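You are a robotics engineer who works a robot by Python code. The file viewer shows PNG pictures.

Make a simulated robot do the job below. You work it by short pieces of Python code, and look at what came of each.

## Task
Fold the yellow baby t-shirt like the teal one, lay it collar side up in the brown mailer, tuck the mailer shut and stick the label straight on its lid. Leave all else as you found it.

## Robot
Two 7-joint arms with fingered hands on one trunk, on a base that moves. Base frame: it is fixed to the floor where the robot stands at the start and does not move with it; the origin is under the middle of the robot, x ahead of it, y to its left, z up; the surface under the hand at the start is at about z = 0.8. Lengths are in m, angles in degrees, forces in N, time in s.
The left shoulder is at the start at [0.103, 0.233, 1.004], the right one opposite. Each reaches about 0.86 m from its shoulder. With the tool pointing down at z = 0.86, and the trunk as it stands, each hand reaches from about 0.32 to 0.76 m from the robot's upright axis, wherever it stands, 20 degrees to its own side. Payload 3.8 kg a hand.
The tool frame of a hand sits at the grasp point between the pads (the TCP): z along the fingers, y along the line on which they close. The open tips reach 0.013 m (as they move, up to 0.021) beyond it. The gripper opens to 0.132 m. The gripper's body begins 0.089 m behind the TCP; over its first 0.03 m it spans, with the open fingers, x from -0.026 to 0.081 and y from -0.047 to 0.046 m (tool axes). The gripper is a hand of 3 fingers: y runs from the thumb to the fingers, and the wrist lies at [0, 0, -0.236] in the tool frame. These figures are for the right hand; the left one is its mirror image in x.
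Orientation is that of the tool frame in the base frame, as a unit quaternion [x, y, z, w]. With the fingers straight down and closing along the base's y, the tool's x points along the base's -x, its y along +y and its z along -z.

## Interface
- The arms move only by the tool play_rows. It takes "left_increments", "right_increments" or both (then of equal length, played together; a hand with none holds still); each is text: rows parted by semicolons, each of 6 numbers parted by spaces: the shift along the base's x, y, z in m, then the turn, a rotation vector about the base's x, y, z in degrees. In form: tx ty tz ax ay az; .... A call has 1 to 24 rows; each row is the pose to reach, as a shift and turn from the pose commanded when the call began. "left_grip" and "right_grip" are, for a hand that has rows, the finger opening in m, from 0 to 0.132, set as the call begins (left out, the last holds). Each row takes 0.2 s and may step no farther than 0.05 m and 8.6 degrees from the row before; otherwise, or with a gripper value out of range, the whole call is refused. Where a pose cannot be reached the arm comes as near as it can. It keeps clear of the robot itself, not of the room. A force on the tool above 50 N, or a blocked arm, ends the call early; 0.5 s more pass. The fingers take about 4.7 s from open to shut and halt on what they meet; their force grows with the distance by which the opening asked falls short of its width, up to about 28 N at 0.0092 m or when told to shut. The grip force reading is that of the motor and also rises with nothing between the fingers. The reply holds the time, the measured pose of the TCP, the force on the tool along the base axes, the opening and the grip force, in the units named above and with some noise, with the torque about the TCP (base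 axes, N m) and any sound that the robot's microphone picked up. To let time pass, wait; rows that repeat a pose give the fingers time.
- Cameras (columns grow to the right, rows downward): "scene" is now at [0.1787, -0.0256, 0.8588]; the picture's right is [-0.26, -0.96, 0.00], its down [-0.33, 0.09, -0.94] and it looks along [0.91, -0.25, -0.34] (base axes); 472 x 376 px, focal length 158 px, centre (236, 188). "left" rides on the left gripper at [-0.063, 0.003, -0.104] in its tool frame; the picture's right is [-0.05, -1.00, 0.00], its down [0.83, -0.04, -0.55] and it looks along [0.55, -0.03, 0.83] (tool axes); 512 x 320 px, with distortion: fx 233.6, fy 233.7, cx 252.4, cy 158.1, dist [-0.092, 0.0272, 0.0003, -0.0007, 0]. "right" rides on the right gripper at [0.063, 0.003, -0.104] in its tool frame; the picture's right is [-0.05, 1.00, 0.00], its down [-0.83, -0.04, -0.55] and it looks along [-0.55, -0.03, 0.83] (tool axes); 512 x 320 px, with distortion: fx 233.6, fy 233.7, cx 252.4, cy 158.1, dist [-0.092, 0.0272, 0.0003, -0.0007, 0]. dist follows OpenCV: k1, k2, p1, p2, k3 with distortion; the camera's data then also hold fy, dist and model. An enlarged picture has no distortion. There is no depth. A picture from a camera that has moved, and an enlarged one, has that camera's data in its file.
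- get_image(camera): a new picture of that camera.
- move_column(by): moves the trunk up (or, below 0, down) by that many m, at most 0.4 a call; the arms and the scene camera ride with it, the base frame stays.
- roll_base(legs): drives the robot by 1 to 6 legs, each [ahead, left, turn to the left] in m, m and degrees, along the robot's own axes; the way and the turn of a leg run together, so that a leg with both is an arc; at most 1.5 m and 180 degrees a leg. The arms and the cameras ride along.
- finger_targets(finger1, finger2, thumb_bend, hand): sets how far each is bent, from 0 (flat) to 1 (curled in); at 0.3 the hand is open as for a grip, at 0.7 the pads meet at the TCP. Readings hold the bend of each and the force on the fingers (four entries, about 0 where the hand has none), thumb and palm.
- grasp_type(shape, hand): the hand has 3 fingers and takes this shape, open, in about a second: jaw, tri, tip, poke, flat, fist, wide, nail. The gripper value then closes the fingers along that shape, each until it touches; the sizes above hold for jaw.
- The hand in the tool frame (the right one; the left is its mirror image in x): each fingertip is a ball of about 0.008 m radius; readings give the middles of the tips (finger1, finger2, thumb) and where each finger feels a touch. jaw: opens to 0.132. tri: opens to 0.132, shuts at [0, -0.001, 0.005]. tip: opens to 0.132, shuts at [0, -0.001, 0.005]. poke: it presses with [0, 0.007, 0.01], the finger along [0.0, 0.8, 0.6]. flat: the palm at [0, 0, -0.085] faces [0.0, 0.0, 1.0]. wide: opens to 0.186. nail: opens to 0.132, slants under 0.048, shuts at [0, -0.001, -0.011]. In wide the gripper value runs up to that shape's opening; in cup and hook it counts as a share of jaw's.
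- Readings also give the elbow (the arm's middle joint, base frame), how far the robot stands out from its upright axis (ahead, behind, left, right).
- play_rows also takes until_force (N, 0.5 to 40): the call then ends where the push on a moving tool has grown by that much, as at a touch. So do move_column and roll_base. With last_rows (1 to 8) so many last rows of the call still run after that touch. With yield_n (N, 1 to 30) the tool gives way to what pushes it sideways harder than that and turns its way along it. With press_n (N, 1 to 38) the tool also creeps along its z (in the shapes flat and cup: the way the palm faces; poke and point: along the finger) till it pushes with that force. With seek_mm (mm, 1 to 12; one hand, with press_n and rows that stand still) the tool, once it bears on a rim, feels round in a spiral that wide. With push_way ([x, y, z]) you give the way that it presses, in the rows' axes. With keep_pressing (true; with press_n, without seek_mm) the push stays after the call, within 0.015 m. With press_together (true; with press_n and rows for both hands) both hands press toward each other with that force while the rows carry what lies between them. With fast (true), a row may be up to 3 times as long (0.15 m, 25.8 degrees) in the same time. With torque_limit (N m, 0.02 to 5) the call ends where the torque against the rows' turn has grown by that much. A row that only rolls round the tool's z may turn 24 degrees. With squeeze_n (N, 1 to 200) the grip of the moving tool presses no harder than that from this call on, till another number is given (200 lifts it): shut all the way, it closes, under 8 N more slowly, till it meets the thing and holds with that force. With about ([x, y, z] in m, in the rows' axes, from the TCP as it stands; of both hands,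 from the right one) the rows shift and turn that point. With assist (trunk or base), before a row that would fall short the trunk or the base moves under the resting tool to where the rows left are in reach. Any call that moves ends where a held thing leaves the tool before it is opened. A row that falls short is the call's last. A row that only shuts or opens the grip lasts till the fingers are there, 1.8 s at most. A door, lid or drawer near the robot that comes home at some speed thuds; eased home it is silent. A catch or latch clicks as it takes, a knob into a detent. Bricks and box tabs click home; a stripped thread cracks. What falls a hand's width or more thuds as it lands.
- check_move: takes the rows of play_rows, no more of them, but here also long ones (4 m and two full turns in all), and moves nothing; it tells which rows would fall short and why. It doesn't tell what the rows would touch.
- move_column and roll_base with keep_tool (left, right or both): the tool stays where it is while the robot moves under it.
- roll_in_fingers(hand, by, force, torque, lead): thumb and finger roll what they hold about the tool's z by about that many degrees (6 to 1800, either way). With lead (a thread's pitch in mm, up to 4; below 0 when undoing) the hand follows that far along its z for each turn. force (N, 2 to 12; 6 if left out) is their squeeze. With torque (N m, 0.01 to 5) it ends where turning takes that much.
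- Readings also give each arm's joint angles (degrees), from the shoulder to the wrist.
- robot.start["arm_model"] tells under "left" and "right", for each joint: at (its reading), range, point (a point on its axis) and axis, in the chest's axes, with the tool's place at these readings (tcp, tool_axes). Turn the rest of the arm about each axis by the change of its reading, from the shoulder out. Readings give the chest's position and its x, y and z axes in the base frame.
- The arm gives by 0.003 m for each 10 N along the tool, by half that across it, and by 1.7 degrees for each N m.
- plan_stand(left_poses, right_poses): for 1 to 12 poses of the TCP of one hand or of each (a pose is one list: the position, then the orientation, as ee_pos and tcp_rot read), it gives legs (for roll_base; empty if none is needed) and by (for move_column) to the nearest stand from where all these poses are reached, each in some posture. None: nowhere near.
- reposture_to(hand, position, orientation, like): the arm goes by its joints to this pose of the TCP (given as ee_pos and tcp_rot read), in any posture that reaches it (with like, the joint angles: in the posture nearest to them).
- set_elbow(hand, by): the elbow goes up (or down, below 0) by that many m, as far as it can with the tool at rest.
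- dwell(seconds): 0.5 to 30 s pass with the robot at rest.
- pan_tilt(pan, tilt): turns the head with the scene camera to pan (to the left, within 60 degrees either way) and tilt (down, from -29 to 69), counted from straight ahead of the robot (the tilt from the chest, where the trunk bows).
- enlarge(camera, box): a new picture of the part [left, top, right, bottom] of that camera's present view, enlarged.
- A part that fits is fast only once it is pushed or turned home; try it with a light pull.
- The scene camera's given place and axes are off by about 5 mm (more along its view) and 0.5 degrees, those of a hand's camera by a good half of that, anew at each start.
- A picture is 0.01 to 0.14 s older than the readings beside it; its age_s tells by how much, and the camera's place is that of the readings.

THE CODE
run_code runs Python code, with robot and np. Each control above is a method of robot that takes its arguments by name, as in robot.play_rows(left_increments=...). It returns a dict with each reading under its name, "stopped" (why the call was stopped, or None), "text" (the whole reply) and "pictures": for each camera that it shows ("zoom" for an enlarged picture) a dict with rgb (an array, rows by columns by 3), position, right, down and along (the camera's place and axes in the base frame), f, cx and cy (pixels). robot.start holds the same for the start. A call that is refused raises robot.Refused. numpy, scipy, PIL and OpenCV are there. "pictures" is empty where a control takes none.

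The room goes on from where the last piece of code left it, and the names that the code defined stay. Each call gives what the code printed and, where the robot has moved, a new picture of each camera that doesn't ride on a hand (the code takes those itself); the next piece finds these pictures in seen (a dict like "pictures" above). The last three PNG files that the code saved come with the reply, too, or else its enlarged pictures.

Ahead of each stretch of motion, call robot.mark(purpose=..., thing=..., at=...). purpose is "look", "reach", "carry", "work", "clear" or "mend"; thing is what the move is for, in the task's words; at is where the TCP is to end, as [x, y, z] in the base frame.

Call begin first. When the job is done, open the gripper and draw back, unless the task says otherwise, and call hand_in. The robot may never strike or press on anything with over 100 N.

Request:
begin()

```text
The code runs in /workdir/runs/start0.
t: 0.0
left_ee_pos: [0.5446, 0.06, 0.9543]
left_tcp_rot: [0.003, 1.0, 0.002, -0.001]
left_contact_force: [0.0, 0.0, 0.0]
left_moment: [0.0, 0.0, 0.0]
left_grip_width: 0.1319
left_grip_force: 0.1
left_shape: jaw
left_bend: [0.3, 0.3, 0.3]
left_finger forces: [0.0, 0.0, 0.1, 0.1, 0.0, 0.0]
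left_fingertips: [[-0.0115, 0.0741, 0.0052], [0.012, 0.0738, 0.0049], [0.0001, -0.0751, 0.004]]
left_joint angles: [134.7, 48.4, -68.5, 81.1, -75.5, 106.2, -24.5]
left_elbow: [0.403, 0.307, 1.101]
right_ee_pos: [0.3776, -0.3949, 0.947]
right_tcp_rot: [0.002, 1.0, -0.001, -0.004]
right_contact_force: [0.0, 0.0, 0.0]
right_moment: [0.0, 0.0, 0.0]
right_grip_width: 0.1319
right_grip_force: 0.0
right_shape: jaw
right_bend: [0.3, 0.3, 0.3]
right_finger forces: [0.0, 0.0, 0.1, 0.1, 0.0, 0.0]
right_fingertips: [[0.0116, 0.0744, 0.0051], [-0.012, 0.0739, 0.0044], [0.0004, -0.0749, 0.0044]]
right_joint angles: [33.6, 102.4, 32.7, 113.7, 113.7, -114.8, -48.6]
right_elbow: [0.161, -0.5488, 1.0499]
trunk travel left (down, up): [-0.292, 0.189]
robot x, y, heading: [-0.0027, 0.0016, -0.0]
stands out: [0.63, 0.29, 0.38, 0.62]
chest position: [0.0561, -0.0001, 0.9947]
chest axes: [[0.839, 0.0, -0.5441], [0.0, 1.0, 0.0], [0.5441, 0.0, 0.839]]
head pan, tilt: [-15.3, 19.9]
at 0 s; pictures: scene
```

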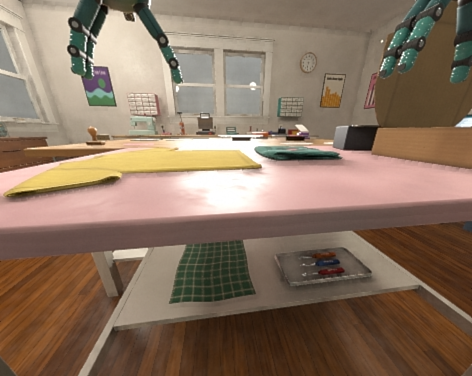

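```python
import numpy as np, cv2, json
from PIL import Image
print(robot.start.keys())
print({k:v for k,v in robot.start.items() if k not in('pictures','text')})
def save(p,name,s=1):
    im=Image.fromarray(p['rgb'])
    if s!=1: im=im.resize((int(im.width*s),int(im.height*s)),Image.LANCZOS)
    im.save(name)
L=robot.get_image(camera='left');R=robot.get_image(camera='right')
print(L['text'])
pl=L['pictures']['left'];pr=R['pictures']['right']
print({k:v for k,v in pl.items() if k!='rgb'})
save(pl,'l.png',2);save(pr,'r.png',2)
save(robot.start['pictures']['scene'],'s.png',2.5)
```

```text
dict_keys(['stopped', 'text', 't', 'left_ee_pos', 'left_tcp_rot', 'left_contact_force', 'left_moment', 'left_grip_width', 'left_grip_force', 'left_shape', 'left_bend', 'left_finger forces', 'left_fingertips', 'left_joint angles', 'left_elbow', 'right_ee_pos', 'right_tcp_rot', 'right_contact_force', 'right_moment', 'right_grip_width', 'right_grip_force', 'right_shape', 'right_bend', 'right_finger forces', 'right_fingertips', 'right_joint angles', 'right_elbow', 'trunk travel left (down, up)', 'robot x, y, heading', 'stands out', 'chest position', 'chest axes', 'head pan, tilt', 'pictures', 'arm_model'])
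{'stopped': None, 't': 0.0, 'left_ee_pos': [0.5446, 0.06, 0.9543], 'left_tcp_rot': [0.003, 1.0, 0.002, -0.001], 'left_contact_force': [0.0, 0.0, 0.0], 'left_moment': [0.0, 0.0, 0.0], 'left_grip_width': 0.1319, 'left_grip_force': 0.1, 'left_shape': 'jaw', 'left_bend': [0.3, 0.3, 0.3], 'left_finger forces': [0.0, 0.0, 0.1, 0.1, 0.0, 0.0], 'left_fingertips': [[-0.0115, 0.0741, 0.0052], [0.012, 0.0738, 0.0049], [0.0001, -0.0751, 0.004]], 'left_joint angles': [134.7, 48.4, -68.5, 81.1, -75.5, 106.2, -24.5], 'left_elbow': [0.403, 0.307, 1.101], 'right_ee_pos': [0.3776, -0.3949, 0.947], 'right_tcp_rot': [0.002, 1.0, -0.001, -0.004], 'right_contact_force': [0.0, 0.0, 0.0], 'right_moment': [0.0, 0.0, 0.0], 'right_grip_width': 0.1319, 'right_grip_force': 0.0, 'right_shape': 'jaw', 'right_bend': [0.3, 0.3, 0.3], 'right_finger forces': [0.0, 0.0, 0.1, 0.1, 0.0, 0.0], 'right_fingertips': [[0.0116, 0.0744, 0.0051], [-0.012, 0.0739, 0.0044], [0.0004, -0.0749, 0.0044]], 'right_joint angles': [33.6, 102.4, 32.7, 113.7, 113.7, -114.8, -48.6], 'right_elbow': [0.161, -0.5488, 1.0499], 'trunk travel left (down, up)': [-0.292, 0.189], 'robot x, y, heading': [-0.0027, 0.0016, -0.0], 'stands out': [0.63, 0.29, 0.38, 0.62], 'chest position': [0.0561, -0.0001, 0.9947], 'chest axes': [[0.839, 0.0, -0.5441], [0.0, 1.0, 0.0], [0.5441, 0.0, 0.839]], 'head pan, tilt': [-15.3, 19.9], 'arm_model': {'left': {'at': [134.7, 48.37, -68.52, 81.11, -75.55, 106.25, -24.5], 'range': [[-66.0, 170.0], [-23.0, 147.0], [-147.0, 147.0], [2.0, 144.0], [-164.0, 164.0], [-115.0, 115.0], [-172.0, 172.0]], 'point': [[0.02, 0.1739, 0.0], [0.0345, 0.2326, 0.0332], [0.0933, 0.2633, 0.1036], [0.2331, 0.3071, 0.2778], [0.2674, 0.237, 0.34], [0.3034, 0.0595, 0.4302], [0.3333, 0.0596, 0.384]], 'axis': [[0.0, -0.9553, -0.2955],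 [-0.7034, -0.2101, 0.6791], [-0.6081, -0.3169, -0.7279], [0.7893, -0.1432, -0.5971], [-0.1779, 0.8774, -0.4455], [0.7661, 0.4076, 0.4969], [-0.5432, -0.0027, 0.8396]], 'slides': [False, False, False, False, False, False, False], 'tcp': [0.4318, 0.0601, 0.2317], 'tool_axes': [[-0.8396, 0.0078, -0.5431], [0.0051, 1.0, 0.0065], [0.5432, 0.0027, -0.8396]]}, 'right': {'at': [33.6, 102.43, 32.66, 113.67, 113.71, -114.82, -48.59], 'range': [[-66.0, 170.0], [-23.0, 147.0], [-147.0, 147.0], [2.0, 144.0], [-164.0, 164.0], [-115.0, 115.0], [-172.0, 172.0]], 'point': [[0.02, -0.1739, 0.0], [0.0313, -0.2419, 0.0033], [0.0357, -0.336, 0.0254], [0.058, -0.5487, 0.1031], [0.0975, -0.5154, 0.1884], [0.1686, -0.3942, 0.3341], [0.1981, -0.3944, 0.2877]], 'axis': [[0.0, -0.9553, 0.2955], [-0.8329, -0.1635, -0.5287], [0.0459, -0.9725, 0.2285], [-0.9138, 0.0515, 0.4029], [0.3512, 0.5985, 0.72], [0.5543, -0.7527, 0.3553], [0.5375, -0.0022, -0.8432]], 'slides': [False, False, False, False, False, False, False], 'tcp': [0.2956, -0.3948, 0.1348], 'tool_axes': [[-0.8432, 0.0041, -0.5375], [0.0047, 1.0, 0.0003], [0.5375, -0.0022, -0.8432]]}}}
taken
{'position': array([0.607 , 0.0634, 1.0577]), 'right': array([ 0.0452, -0.999 , -0.0014]), 'down': array([-0.8314, -0.0383,  0.5544]), 'along': array([-0.5539, -0.0239, -0.8323]), 'f': 233.6, 'cx': 252.4, 'cy': 158.1, 'fy': 233.7, 'dist': array([-0.092 ,  0.0272,  0.0003, -0.0007,  0.    ]), 'model': 'radial', 'age_s': 0.044}
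at 0 s; pictures: l.png, r.png, s.png
```

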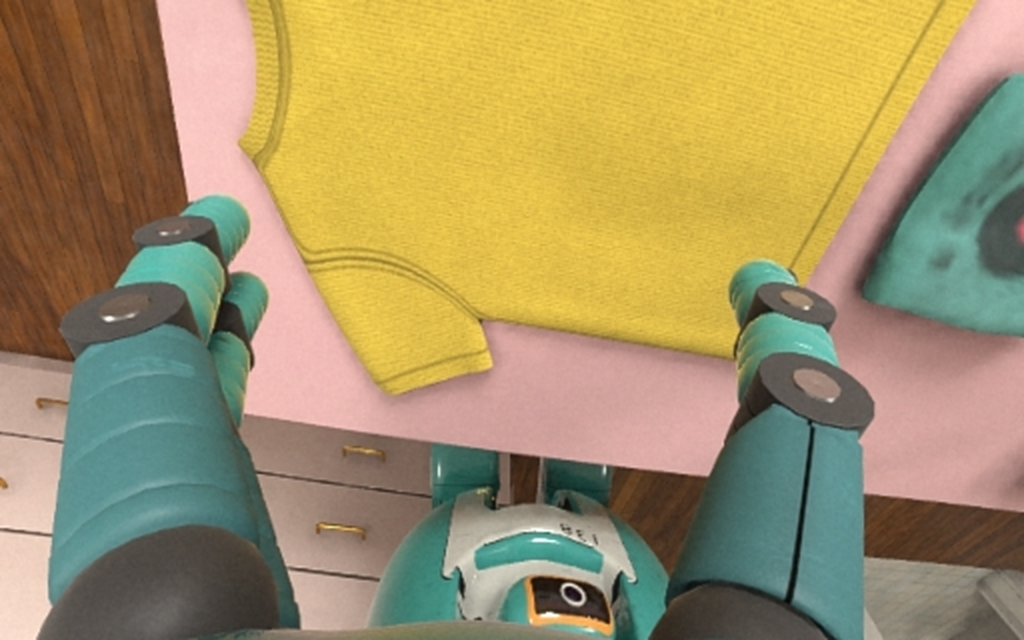

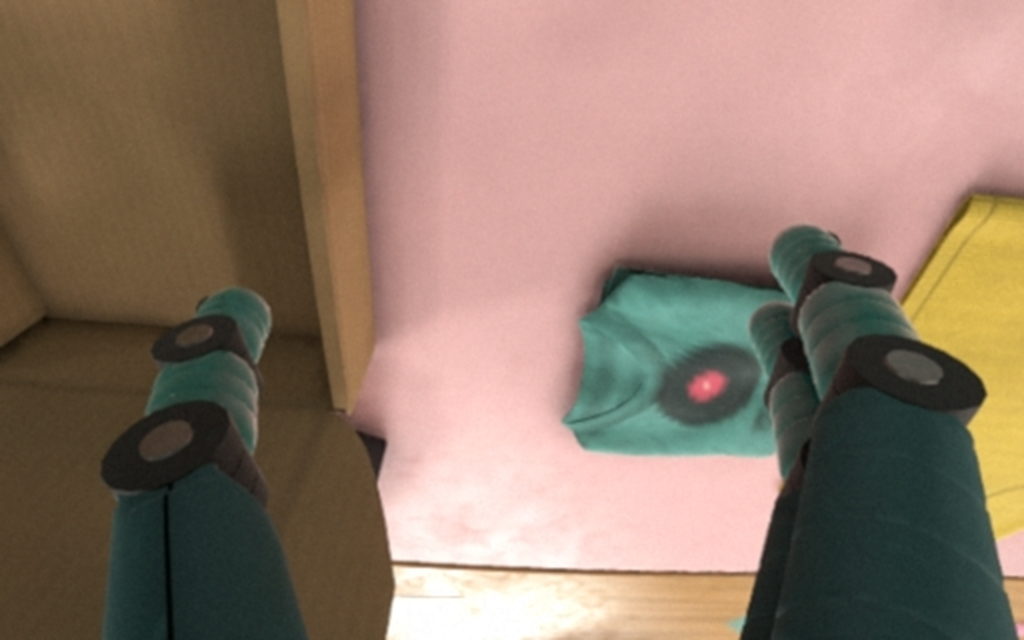

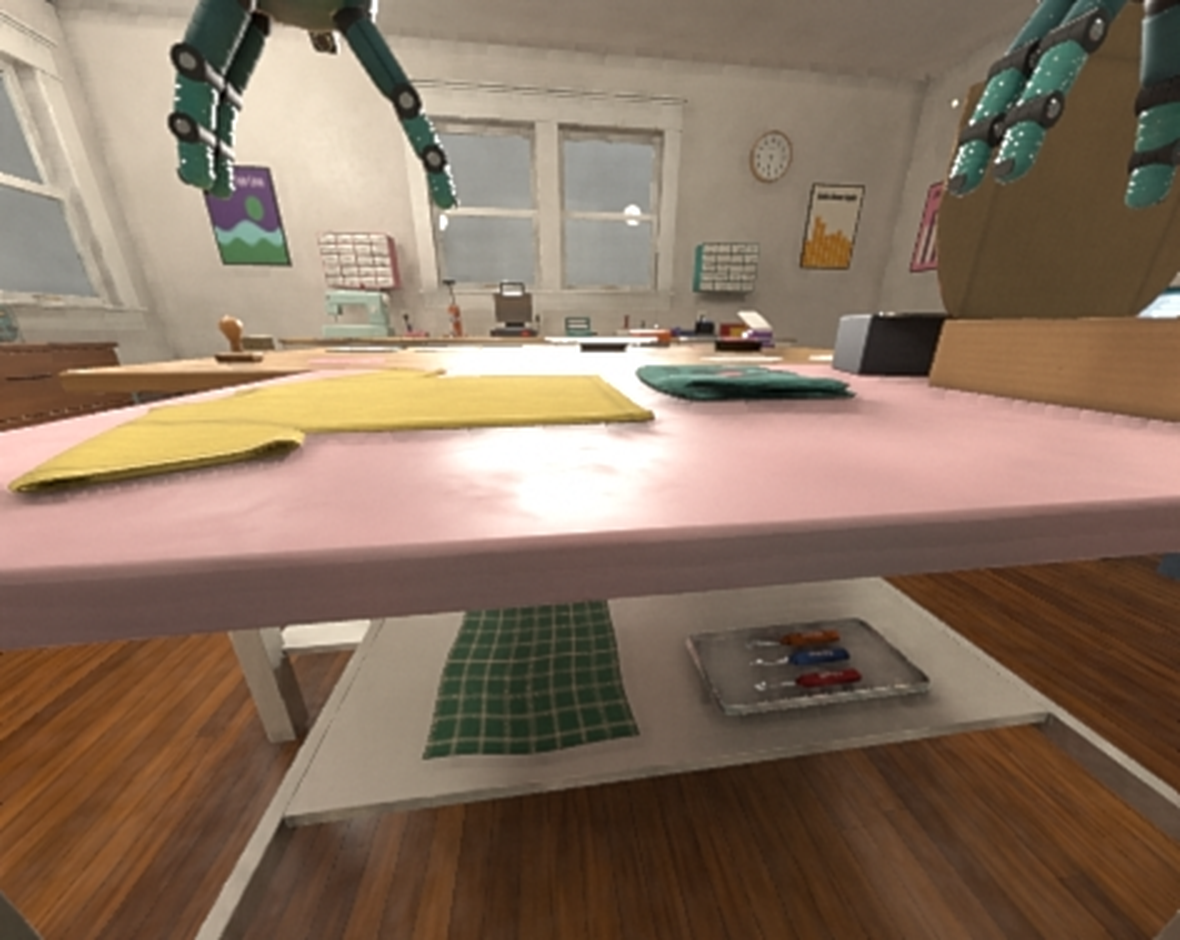

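```python
robot.mark(purpose="look",thing="yellow t-shirt, teal t-shirt, mailer and label",at=[0.545,0.06,1.14])
r=robot.move_column(by=0.185)
print(r['text'])
r=robot.pan_tilt(pan=-15,tilt=35)
print(r['text'])
def shot(cam,name=None,s=2):
    p=robot.get_image(camera=cam)['pictures'][cam]
    if name: save(p,name,s)
    return p
ps=shot('scene','s.png',2.5);pl=shot('left','l.png');pr=shot('right','r.png')
print({k:v for k,v in ps.items() if k!='rgb'})
```

```text
t: 2.9
left_ee_pos: [0.5461, 0.0598, 1.1367]
left_tcp_rot: [0.004, 1.0, 0.001, -0.001]
left_contact_force: [0.3, 0.1, 0.0]
left_moment: [0.0, 0.03, 0.0]
left_grip_width: 0.1319
left_grip_force: 0.1
left_shape: jaw
left_bend: [0.3, 0.3, 0.3]
left_finger forces: [0.1, 0.1, 0.0, 0.0, 0.0, 0.1]
left_fingertips: [[-0.0115, 0.0741, 0.0052], [0.012, 0.0738, 0.0049], [0.0001, -0.0751, 0.004]]
left_joint angles: [110.3, 33.2, -68.0, 57.4, -81.1, 105.3, -40.7]
left_elbow: [0.3389, 0.259, 1.2909]
right_ee_pos: [0.3796, -0.3947, 1.1307]
right_tcp_rot: [0.002, 1.0, -0.003, -0.004]
right_contact_force: [0.2, 0.2, 0.7]
right_moment: [-0.06, 0.02, 0.01]
right_grip_width: 0.1319
right_grip_force: 0.1
right_shape: jaw
right_bend: [0.3, 0.3, 0.3]
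right_finger forces: [0.0, 0.0, 0.0, 0.0, 0.0, 0.1]
right_fingertips: [[0.0116, 0.0744, 0.0051], [-0.012, 0.0739, 0.0044], [0.0004, -0.0749, 0.0044]]
right_joint angles: [-12.3, 133.5, 24.1, 98.8, 130.4, -82.6, -70.4]
right_elbow: [0.0919, -0.471, 1.3901]
trunk travel left (down, up): [-0.477, 0.004]
robot x, y, heading: [-0.0025, 0.0016, -0.0]
stands out: [0.63, 0.28, 0.33, 0.55]
chest position: [-0.0127, -0.0003, 1.1804]
chest axes: [[0.9896, 0.0001, -0.1439], [-0.0001, 1.0, 0.0002], [0.1439, -0.0002, 0.9896]]
head pan, tilt: [-15.3, 19.9]
t: 4.1
left_ee_pos: [0.5447, 0.06, 1.1384]
left_tcp_rot: [0.004, 1.0, 0.001, -0.001]
left_contact_force: [0.0, 0.3, 0.1]
left_moment: [-0.05, 0.01, 0.0]
left_grip_width: 0.1319
left_grip_force: 0.2
left_shape: jaw
left_bend: [0.3, 0.3, 0.3]
left_finger forces: [0.1, 0.1, 0.0, 0.0, 0.0, 0.0]
left_fingertips: [[-0.0115, 0.0741, 0.0052], [0.012, 0.0738, 0.0049], [0.0001, -0.0751, 0.004]]
left_joint angles: [110.4, 33.3, -68.0, 57.4, -81.0, 105.5, -40.7]
left_elbow: [0.3379, 0.2589, 1.2919]
right_ee_pos: [0.3776, -0.395, 1.1313]
right_tcp_rot: [0.002, 1.0, -0.004, -0.003]
right_contact_force: [0.1, 0.1, 0.0]
right_moment: [-0.02, 0.02, 0.0]
right_grip_width: 0.1319
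right_grip_force: 0.1
right_shape: jaw
right_bend: [0.3, 0.3, 0.3]
right_finger forces: [0.0, 0.0, 0.0, 0.1, 0.0, 0.0]
right_fingertips: [[0.0116, 0.0744, 0.0051], [-0.012, 0.0739, 0.0044], [0.0004, -0.0749, 0.0044]]
right_joint angles: [-12.1, 133.4, 24.0, 98.9, 130.3, -82.6, -70.3]
right_elbow: [0.0919, -0.4721, 1.3891]
trunk travel left (down, up): [-0.477, 0.004]
robot x, y, heading: [-0.0027, 0.0016, -0.0]
stands out: [0.63, 0.28, 0.33, 0.55]
chest position: [-0.0137, 0.0001, 1.1803]
chest axes: [[0.9897, 0.0, -0.1428], [0.0, 1.0, 0.0], [0.1428, 0.0, 0.9897]]
head pan, tilt: [-15.0, 35.0]
{'position': array([ 0.196 , -0.0236,  1.0527]), 'right': array([-0.2589, -0.9659,  0.    ]), 'down': array([-0.5538,  0.1484, -0.8193]), 'along': array([ 0.7914, -0.2121, -0.5734]), 'f': 158.2, 'cx': 236.0, 'cy': 188.0, 'age_s': 0.053}
at 4 s; pictures: scene, s.png, l.png, r.png
```

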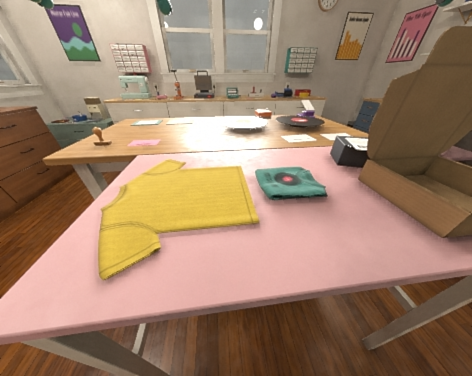

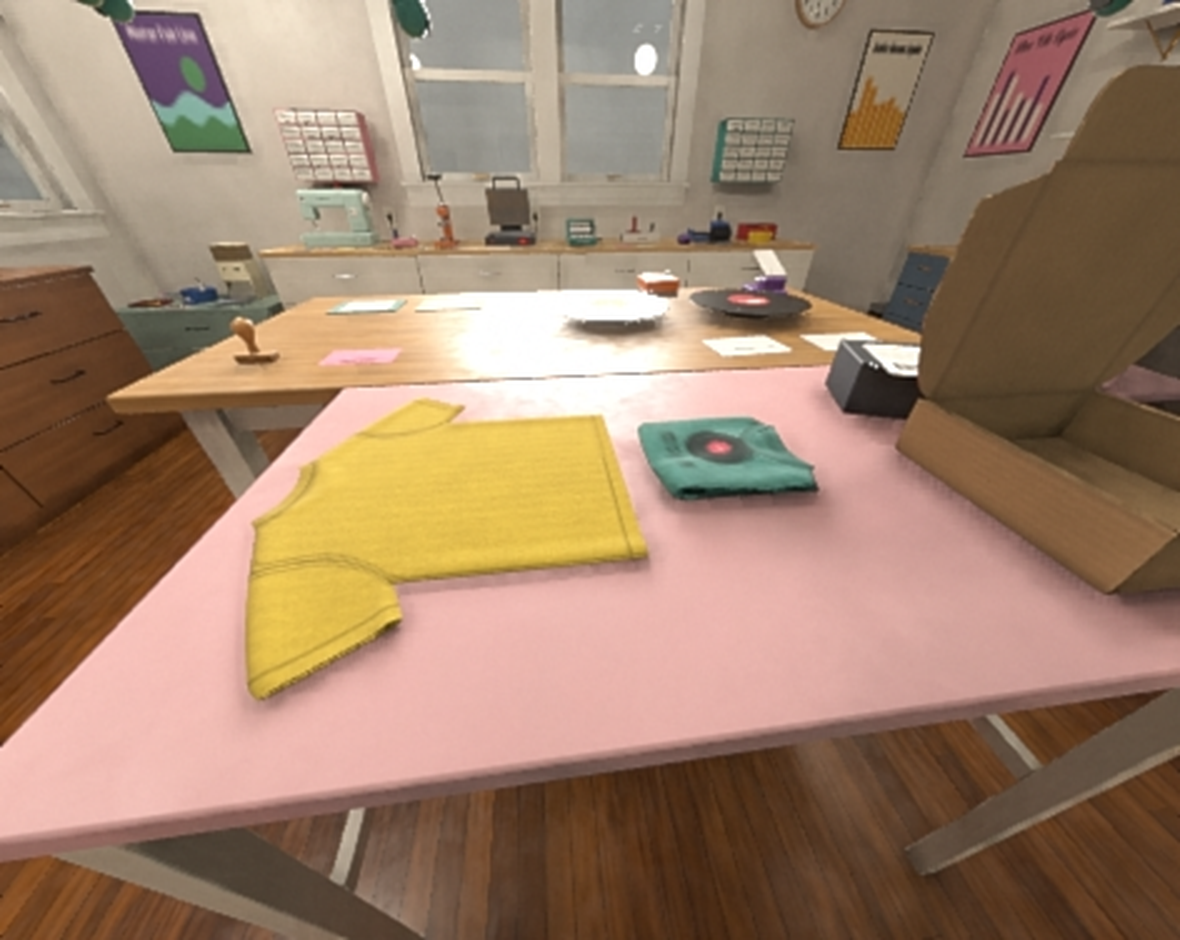

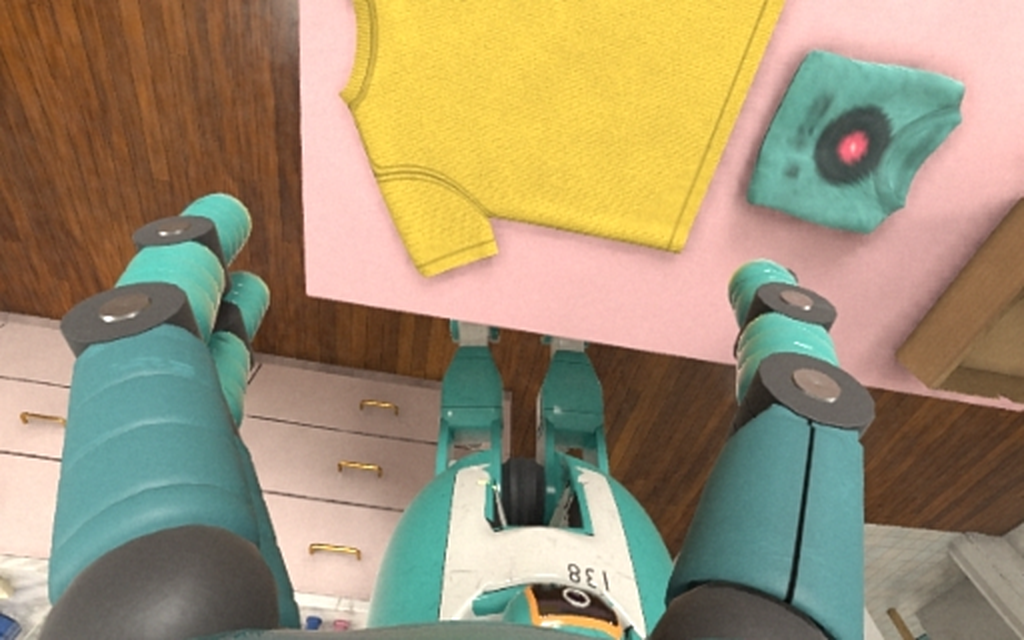

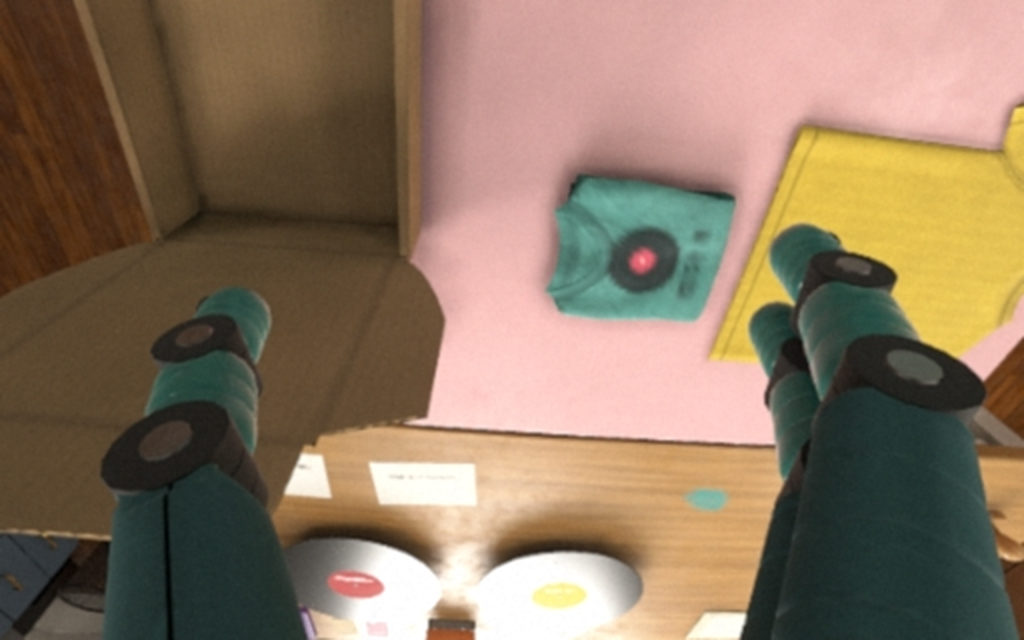

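```python
def proj(p,P):
    P=np.atleast_2d(np.array(P,float)); d=P-np.array(p['position'])
    x=d@np.array(p['right']);y=d@np.array(p['down']);z=d@np.array(p['along'])
    z=np.where(z>1e-4,z,np.nan)
    a=x/z;b=y/z
    if p.get('dist') is not None:
        k1,k2,p1,p2,k3=p['dist'];r2=a*a+b*b
        r2=np.where(r2<3.0,r2,np.nan)
        k=1+k1*r2+k2*r2*r2+k3*r2**3
        a,b=a*k+2*p1*a*b+p2*(r2+2*a*a), b*k+p1*(r2+2*b*b)+2*p2*a*b
    return np.stack([p['f']*a+p['cx'],p.get('fy',p['f'])*b+p['cy']],1)
def ray(p,u,v):
    a=(u-p['cx'])/p['f'];b=(v-p['cy'])/p.get('fy',p['f'])
    if p.get('dist') is not None:
        k1,k2,p1,p2,k3=p['dist'];a0,b0=a,b
        for i in range(30):
            r2=a*a+b*b;k=1+k1*r2+k2*r2*r2
            a=(a0-2*p1*a*b-p2*(r2+2*a*a))/k; b=(b0-p1*(r2+2*b*b)-2*p2*a*b)/k
    d=a*np.array(p['right'])+b*np.array(p['down'])+np.array(p['along'])
    return np.array(p['position']),d/np.linalg.norm(d)
def onz(p,u,v,z=0.8):
    o,d=ray(p,u,v);return o+d*(z-o[2])/d[2]
def tri(*obs):
    A=np.zeros((3,3));b=np.zeros(3);rs=[]
    for p,u,v in obs:
        o,d=ray(p,u,v);M=np.eye(3)-np.outer(d,d);A+=M;b+=M@o;rs.append((o,M))
    X=np.linalg.solve(A,b)
    return X,[round(float(np.linalg.norm(M@(X-o))),4) for o,M in rs]
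def top(p,name=None,xr=(0.25,0.85),yr=(-0.7,0.35),z=0.8,res=0.001,grid=0.05):
    xs=np.arange(xr[1],xr[0],-res);ys=np.arange(yr[1],yr[0],-res)
    Y,X=np.meshgrid(ys,xs)
    uv=proj(p,np.stack([X.ravel(),Y.ravel(),np.full(X.size,z)],1))
    uv=np.nan_to_num(uv,nan=-10).astype(np.float32)
    im=cv2.remap(np.ascontiguousarray(p['rgb']),uv[:,0].reshape(X.shape),uv[:,1].reshape(X.shape),cv2.INTER_CUBIC)
    if grid:
        ov=im.copy()
        for x in np.arange(np.ceil(xr[0]/grid)*grid,xr[1],grid):
            v=int(round((xr[1]-x)/res));cv2.line(ov,(0,v),(im.shape[1],v),(0,0,255),1)
        for y in np.arange(np.ceil(yr[0]/grid)*grid,yr[1],grid):
            u=int(round((yr[1]-y)/res));cv2.line(ov,(u,0),(u,im.shape[0]),(0,0,255),1)
        im=cv2.addWeighted(ov,0.3,im,0.7,0)
        for x in np.arange(np.ceil(xr[0]/grid)*grid,xr[1],grid):
            v=int(round((xr[1]-x)/res));cv2.putText(im,'%.2f'%x,(0,v-2),0,0.38,(0,0,255),1)
        for y in np.arange(np.ceil(yr[0]/grid)*grid,yr[1],grid):
            u=int(round((yr[1]-y)/res));cv2.putText(im,'%.2f'%y,(u+1,10),0,0.35,(0,0,255),1)
    if name: Image.fromarray(im).save(name)
    return im
ps1,pl1,pr1=ps,pl,pr
top(ps,'ts.png');top(pl,'tl.png');top(pr,'tr.png')
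```

```text
at 4 s; pictures: ts.png, tl.png, tr.png
```

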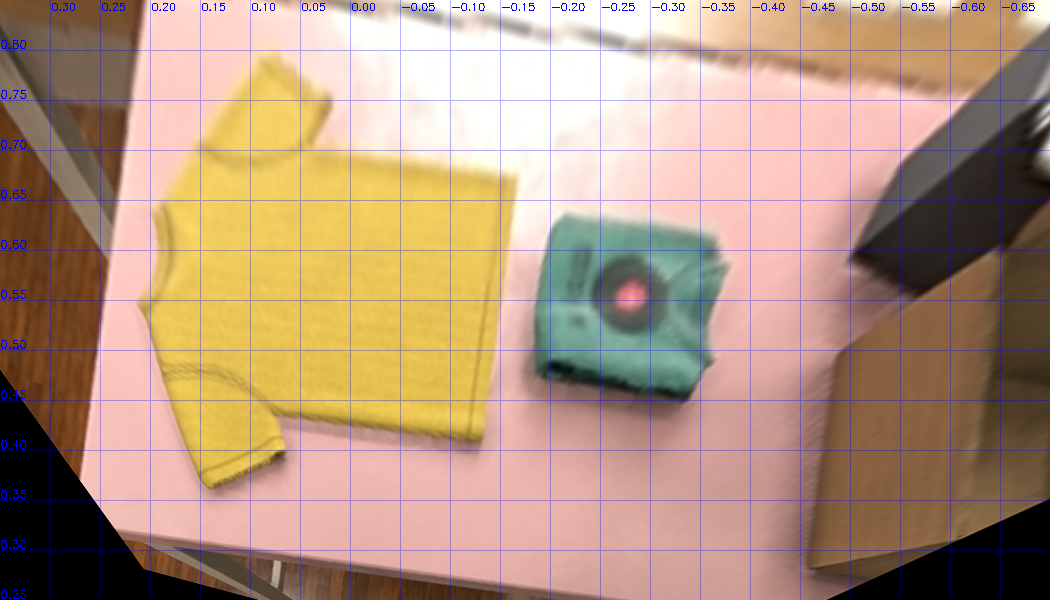

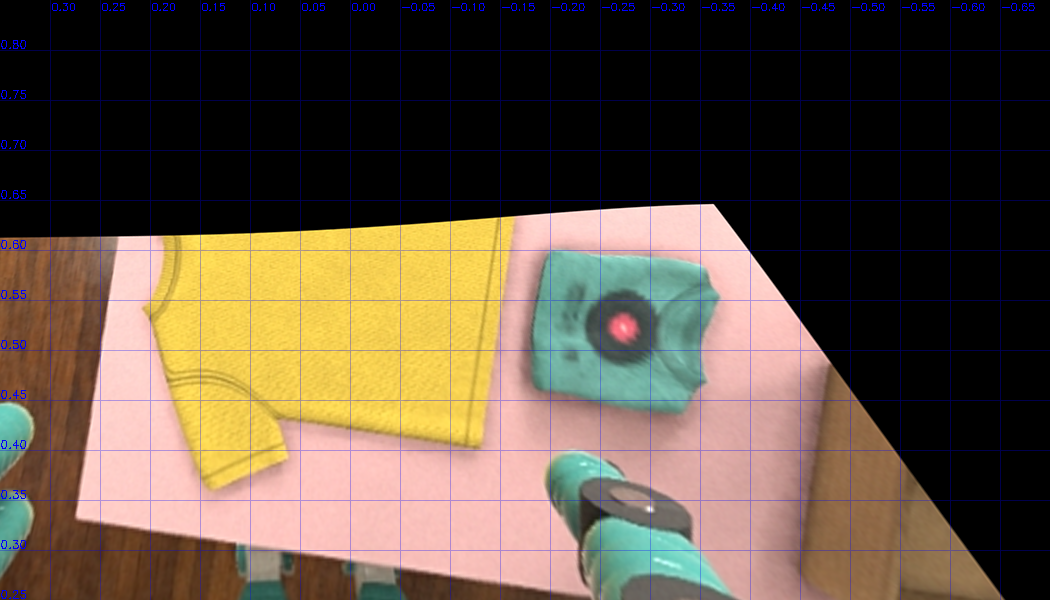

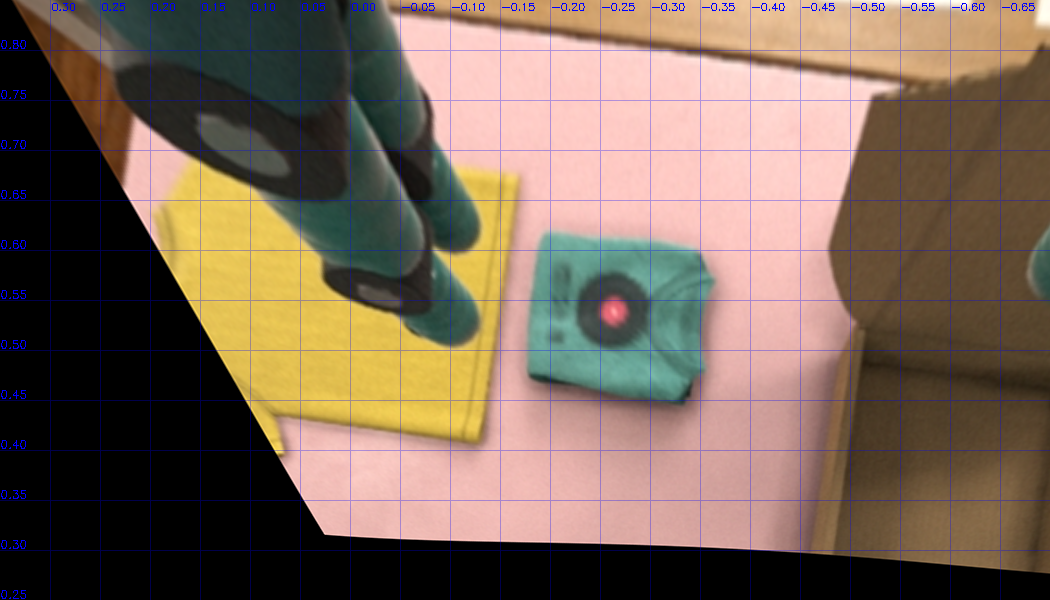

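```python
def zoom(cam,box,name=None):
    p=robot.enlarge(camera=cam,box=[int(b) for b in box])['pictures']['zoom']
    if name: save(p,name)
    return p
z1=zoom('scene',[245,150,340,215],'z1.png')
z2=zoom('scene',[320,20,472,250],'z2.png')
z3=zoom('left',[365,15,495,125],'z3.png')
print(z1['rgb'].shape,{k:v for k,v in z1.items() if k!='rgb'})
```

```text
(376, 472, 3) {'position': array([ 0.196 , -0.0236,  1.0527]), 'right': array([-0.2589, -0.9659,  0.    ]), 'down': array([-0.5538,  0.1484, -0.8193]), 'along': array([ 0.7914, -0.2121, -0.5734]), 'f': 785.9, 'cx': -44.7, 'cy': 215.3, 'age_s': 0.053}
at 4 s; pictures: z1.png, z2.png, z3.png
```

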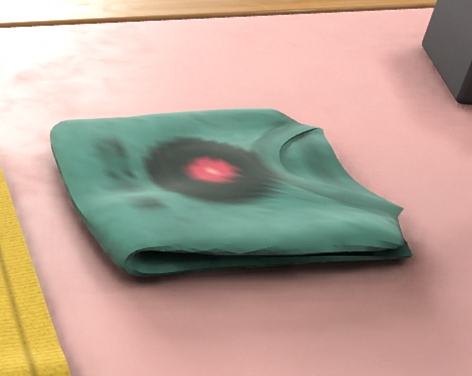

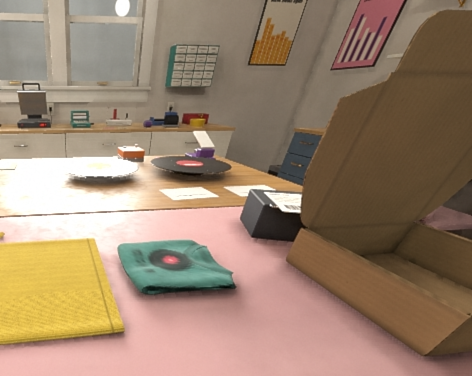

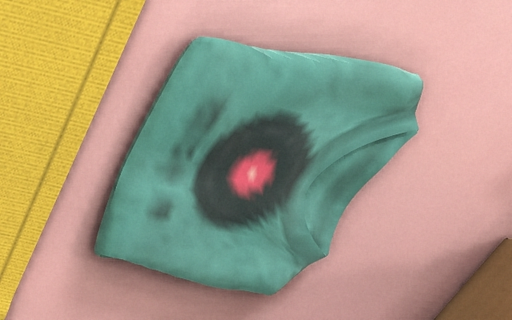

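```python
robot.mark(purpose="look",thing="brown mailer and label",at=[0.378,-0.395,1.131])
r=robot.pan_tilt(pan=-52,tilt=25)
ps2=shot('scene','s.png',2.5)
print({k:v for k,v in ps2.items() if k!='rgb'})
z1=zoom('scene',[170,120,400,303]);save(z1,'z1.png',2)
z2=zoom('scene',[170,130,270,210]);save(z2,'z2.png',2)
```

```text
{'position': array([ 0.1746, -0.0684,  1.069 ]), 'right': array([-0.7169, -0.6971,  0.    ]), 'down': array([-0.2944,  0.3028, -0.9064]), 'along': array([ 0.6319, -0.6499, -0.4223]), 'f': 158.2, 'cx': 236.0, 'cy': 188.0, 'age_s': 0.044}
at 5 s; pictures: scene, s.png, z1.png, z2.png
```

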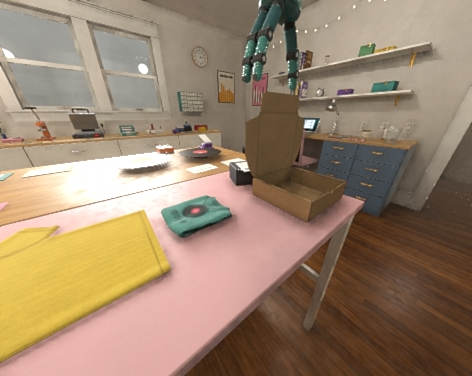

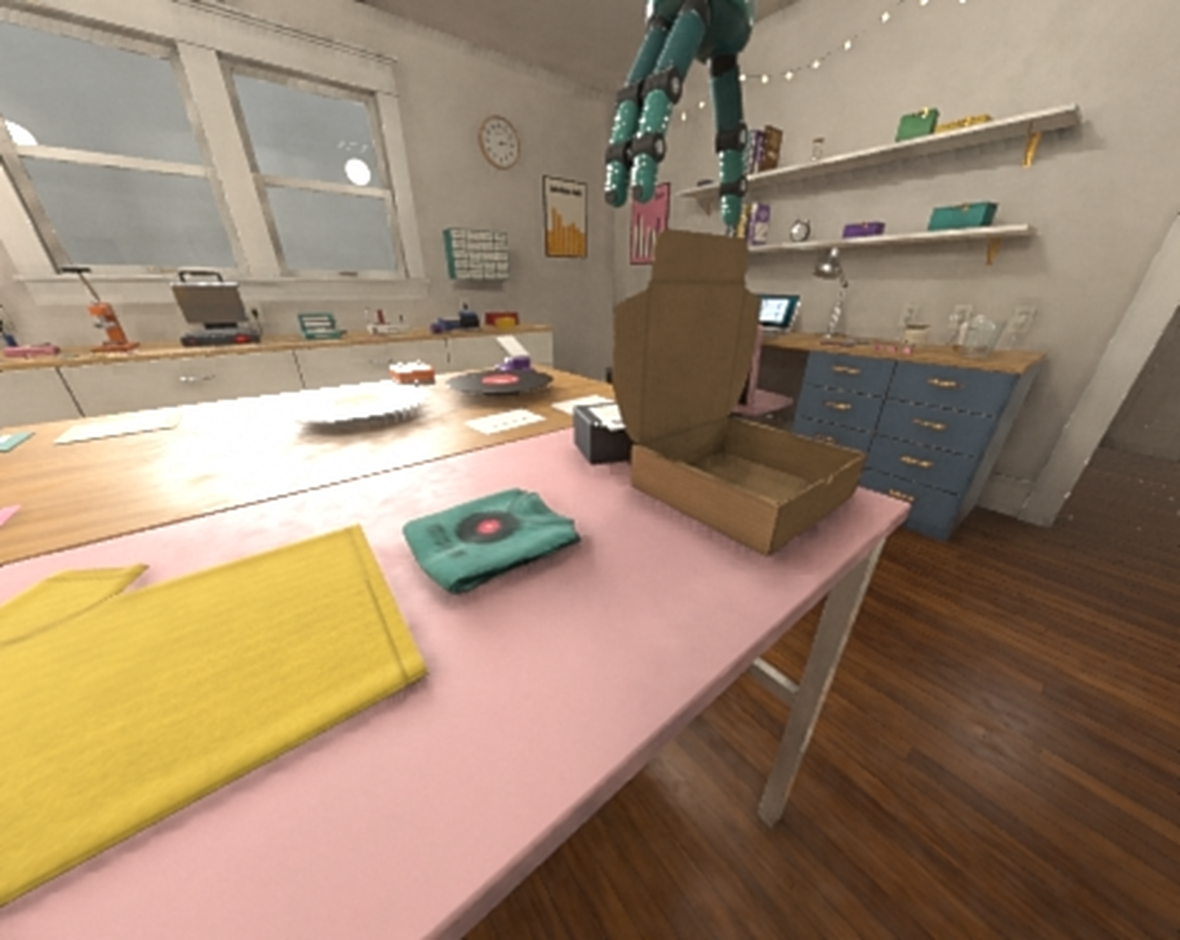

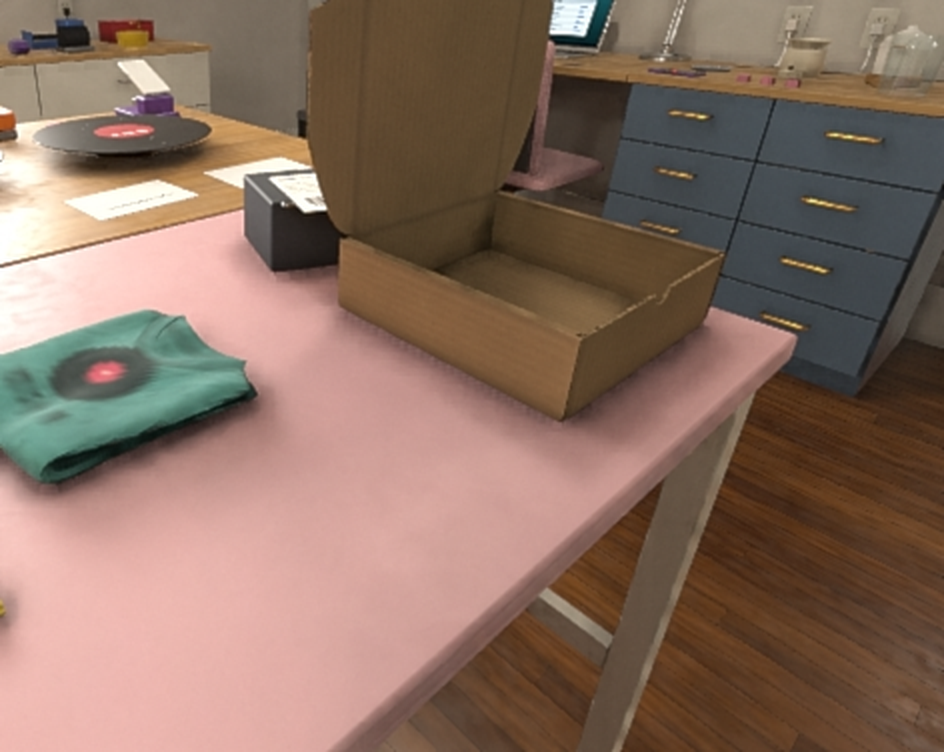

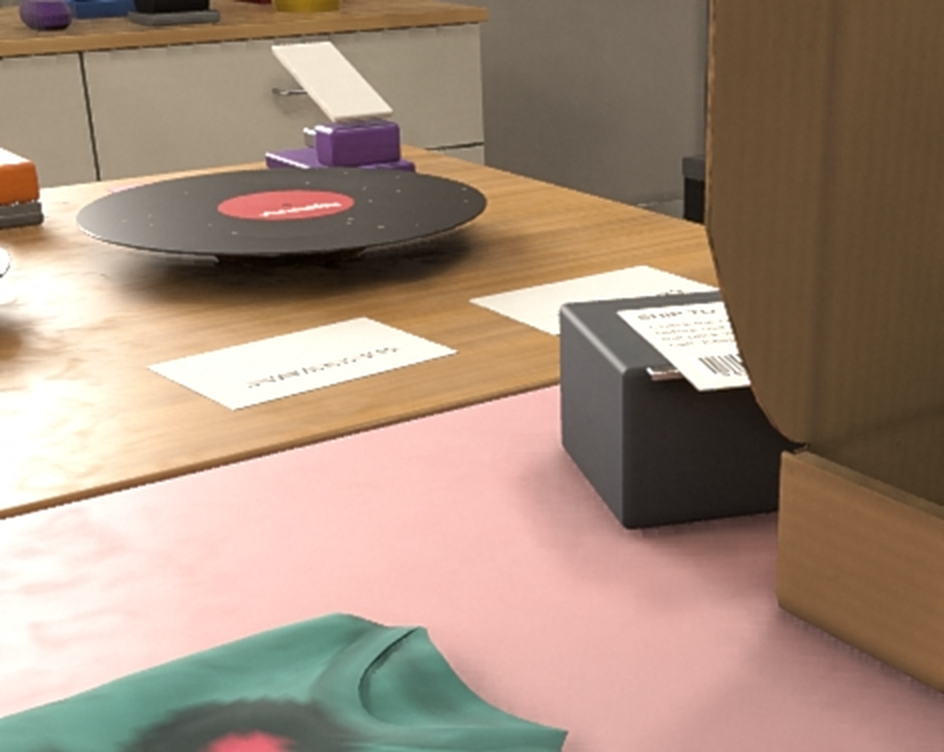

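```python
zb1=zoom('scene',[235,150,355,230]);save(zb1,'z1.png',2.5)
zb2=zoom('scene',[220,85,330,190]);save(zb2,'z2.png',2.5)
zb3=zoom('right',[0,0,250,290]);save(zb3,'z3.png',2.5)
```

```text
at 5 s; pictures: z1.png, z2.png, z3.png
```

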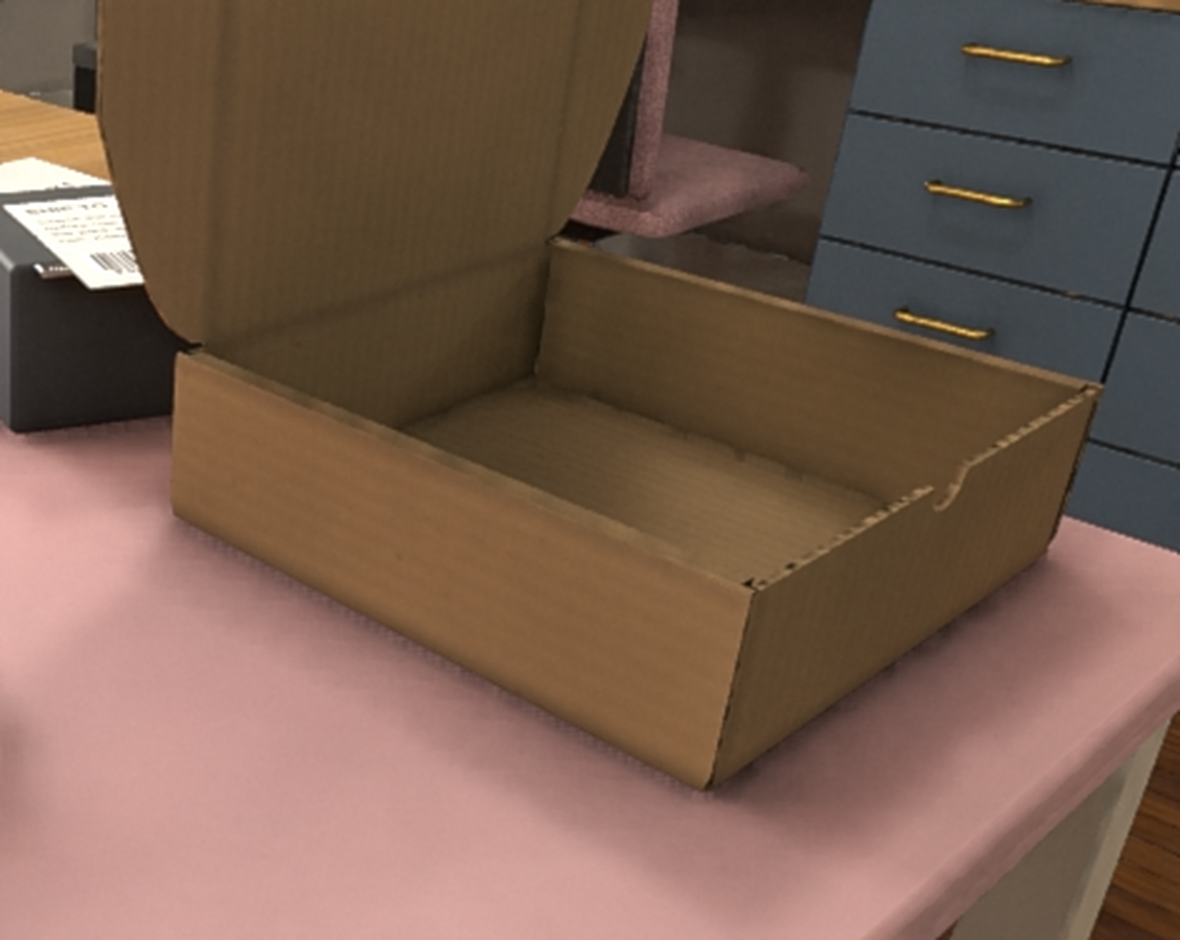

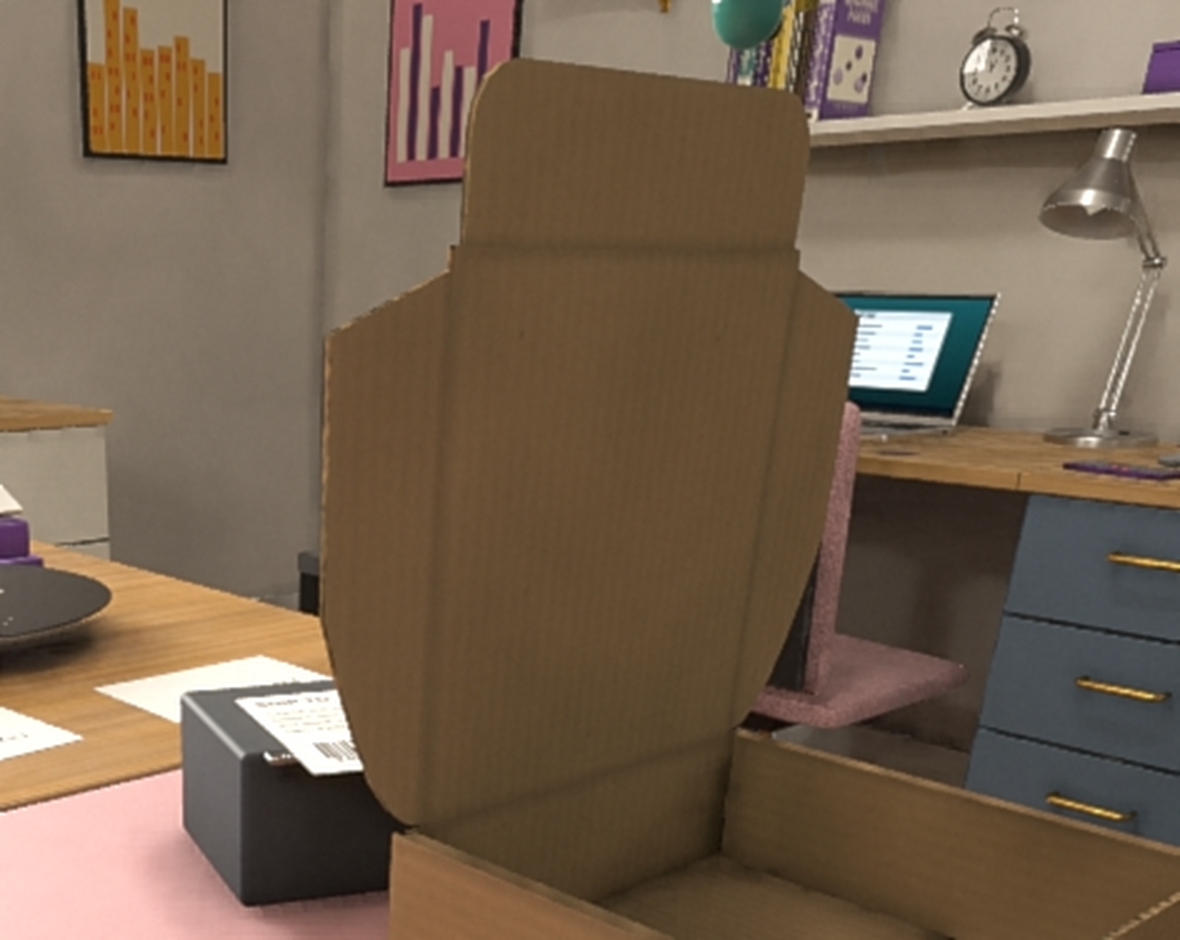

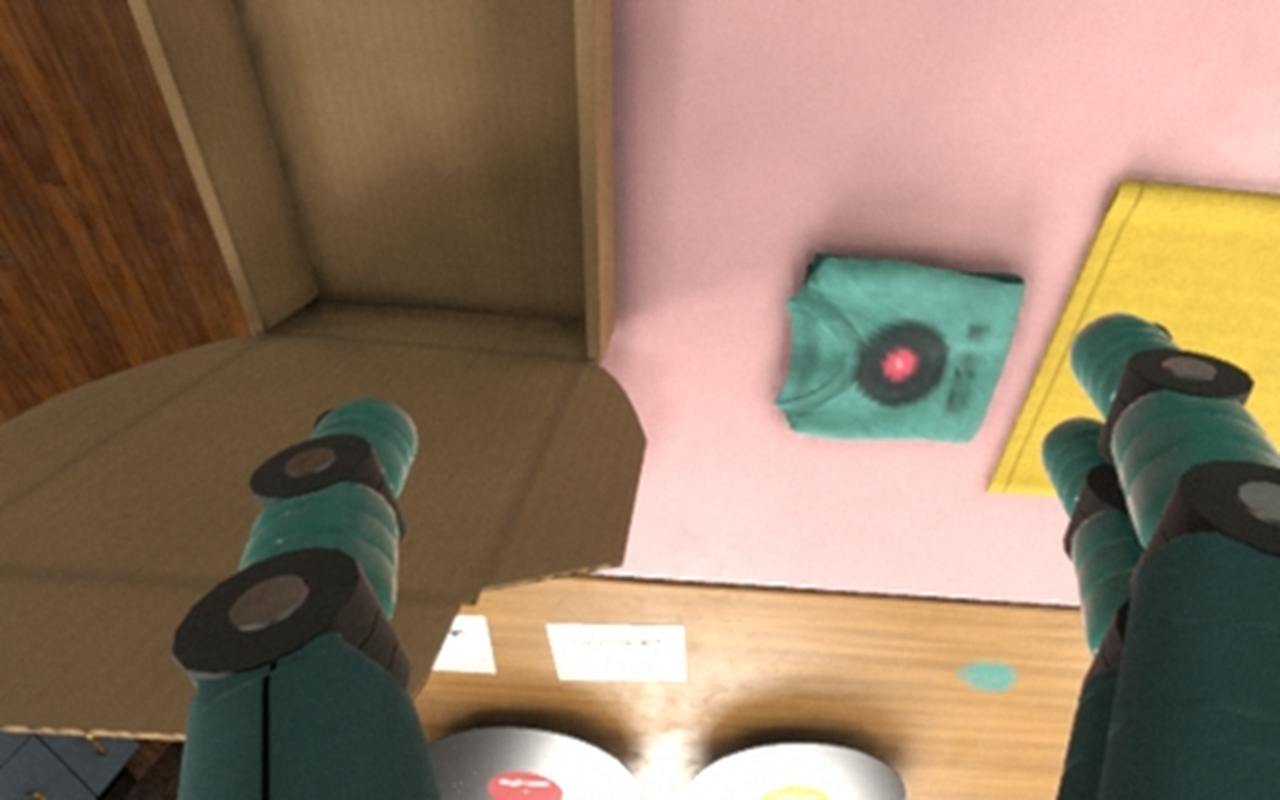

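```python
np.set_printoptions(precision=4,suppress=True)
def S(p,u,v,s=2.5): return (p,(u+0.5)/s-0.5,(v+0.5)/s-0.5)
print('BL top',tri(S(zb1,178,352),S(zb3,598,360)))
print('BR top in',tri(S(zb1,552,243),S(zb3,262,331)))
print('BR bot in',tri(S(zb1,535,378),S(zb3,318,298)))
print('wing L tip',tri(S(zb2,328,333),S(zb3,620,566)))
print('lid FL',tri(S(zb2,452,246),S(zb3,475,603)))
for n,(u,v) in dict(BLb=(173,513),FLb=(708,787),FRb=(1047,552)).items(): print(n,onz(*S(zb1,u,v),0.8))
for z in (0.86,0.865):
  for n,(u,v) in dict(BLt=(178,352),FLt=(753,592),FRt=(1103,387),BRt=(556,238)).items(): print(n,z,onz(*S(zb1,u,v),z))
print('FL top',tri(S(zb1,753,592),S(pl1,966,322,2)))
print('FL bot',tri(S(zb1,708,787),S(pl1,897,358,2)))
# shirt corner
print('hem near',tri(S(ps1,647,557),S(pl1,683,252,2),S(pr1,803,126,2)))
print('hem far',tri(S(ps1,602,415),S(pr1,709,359,2)))
print('sleeve',tri(S(ps1,258,699),S(pl1,427,277,2)))
print('armpit',tri(S(ps1,392,582),S(pl1,490,218,2),S(pr1,1003,151,2)))
print('teal dot',tri(S(ps1,719,446),S(pl1,852,147,2),S(pr1,643,260,2)))
top(pl1,'tl.png',xr=(0.4,0.65),yr=(-0.4,-0.1),z=0.822,res=0.0004)
top(pr1,'tr.png',xr=(0.4,0.65),yr=(-0.4,-0.1),z=0.822,res=0.0004)
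```

```text
BL top (array([ 0.4953, -0.4887,  0.8631]), [0.0026, 0.0026])
BR top in (array([ 0.4632, -0.7137,  0.8611]), [0.0028, 0.0028])
BR bot in (array([ 0.4627, -0.7134,  0.7968]), [0.0016, 0.0016])
wing L tip (array([ 0.5042, -0.4479,  1.0483]), [0.0002, 0.0002])
lid FL (array([ 0.4957, -0.501 ,  1.0744]), [0.0002, 0.0002])
BLb [ 0.4946 -0.4854  0.8   ]
FLb [ 0.282  -0.4588  0.8   ]
FRb [ 0.2501 -0.6804  0.8   ]
BLt 0.86 [ 0.5033 -0.495   0.86  ]
FLt 0.86 [ 0.2836 -0.4641  0.86  ]
FRt 0.86 [ 0.2509 -0.6937  0.86  ]
BRt 0.86 [ 0.4695 -0.7243  0.86  ]
BLt 0.865 [ 0.4954 -0.4848  0.865 ]
FLt 0.865 [ 0.281  -0.4547  0.865 ]
FRt 0.865 [ 0.249  -0.6788  0.865 ]
BRt 0.865 [ 0.4625 -0.7086  0.865 ]
FL top (array([ 0.3142, -0.5507,  0.7954]), [0.0173, 0.0173])
FL bot (array([ 0.2784, -0.4452,  0.8091]), [0.0002, 0.0002])
hem near (array([ 0.4059, -0.1298,  0.8045]), [0.0015, 0.0013, 0.0008])
hem far (array([ 0.6749, -0.1678,  0.7991]), [0.0009, 0.0009])
sleeve (array([0.3608, 0.1384, 0.803 ]), [0.0016, 0.0016])
armpit (array([0.4328, 0.0722, 0.805 ]), [0.0015, 0.0012, 0.0012])
teal dot (array([ 0.5285, -0.2643,  0.8162]), [0.0021, 0.0045, 0.0035])
at 5 s; pictures: tl.png, tr.png
```

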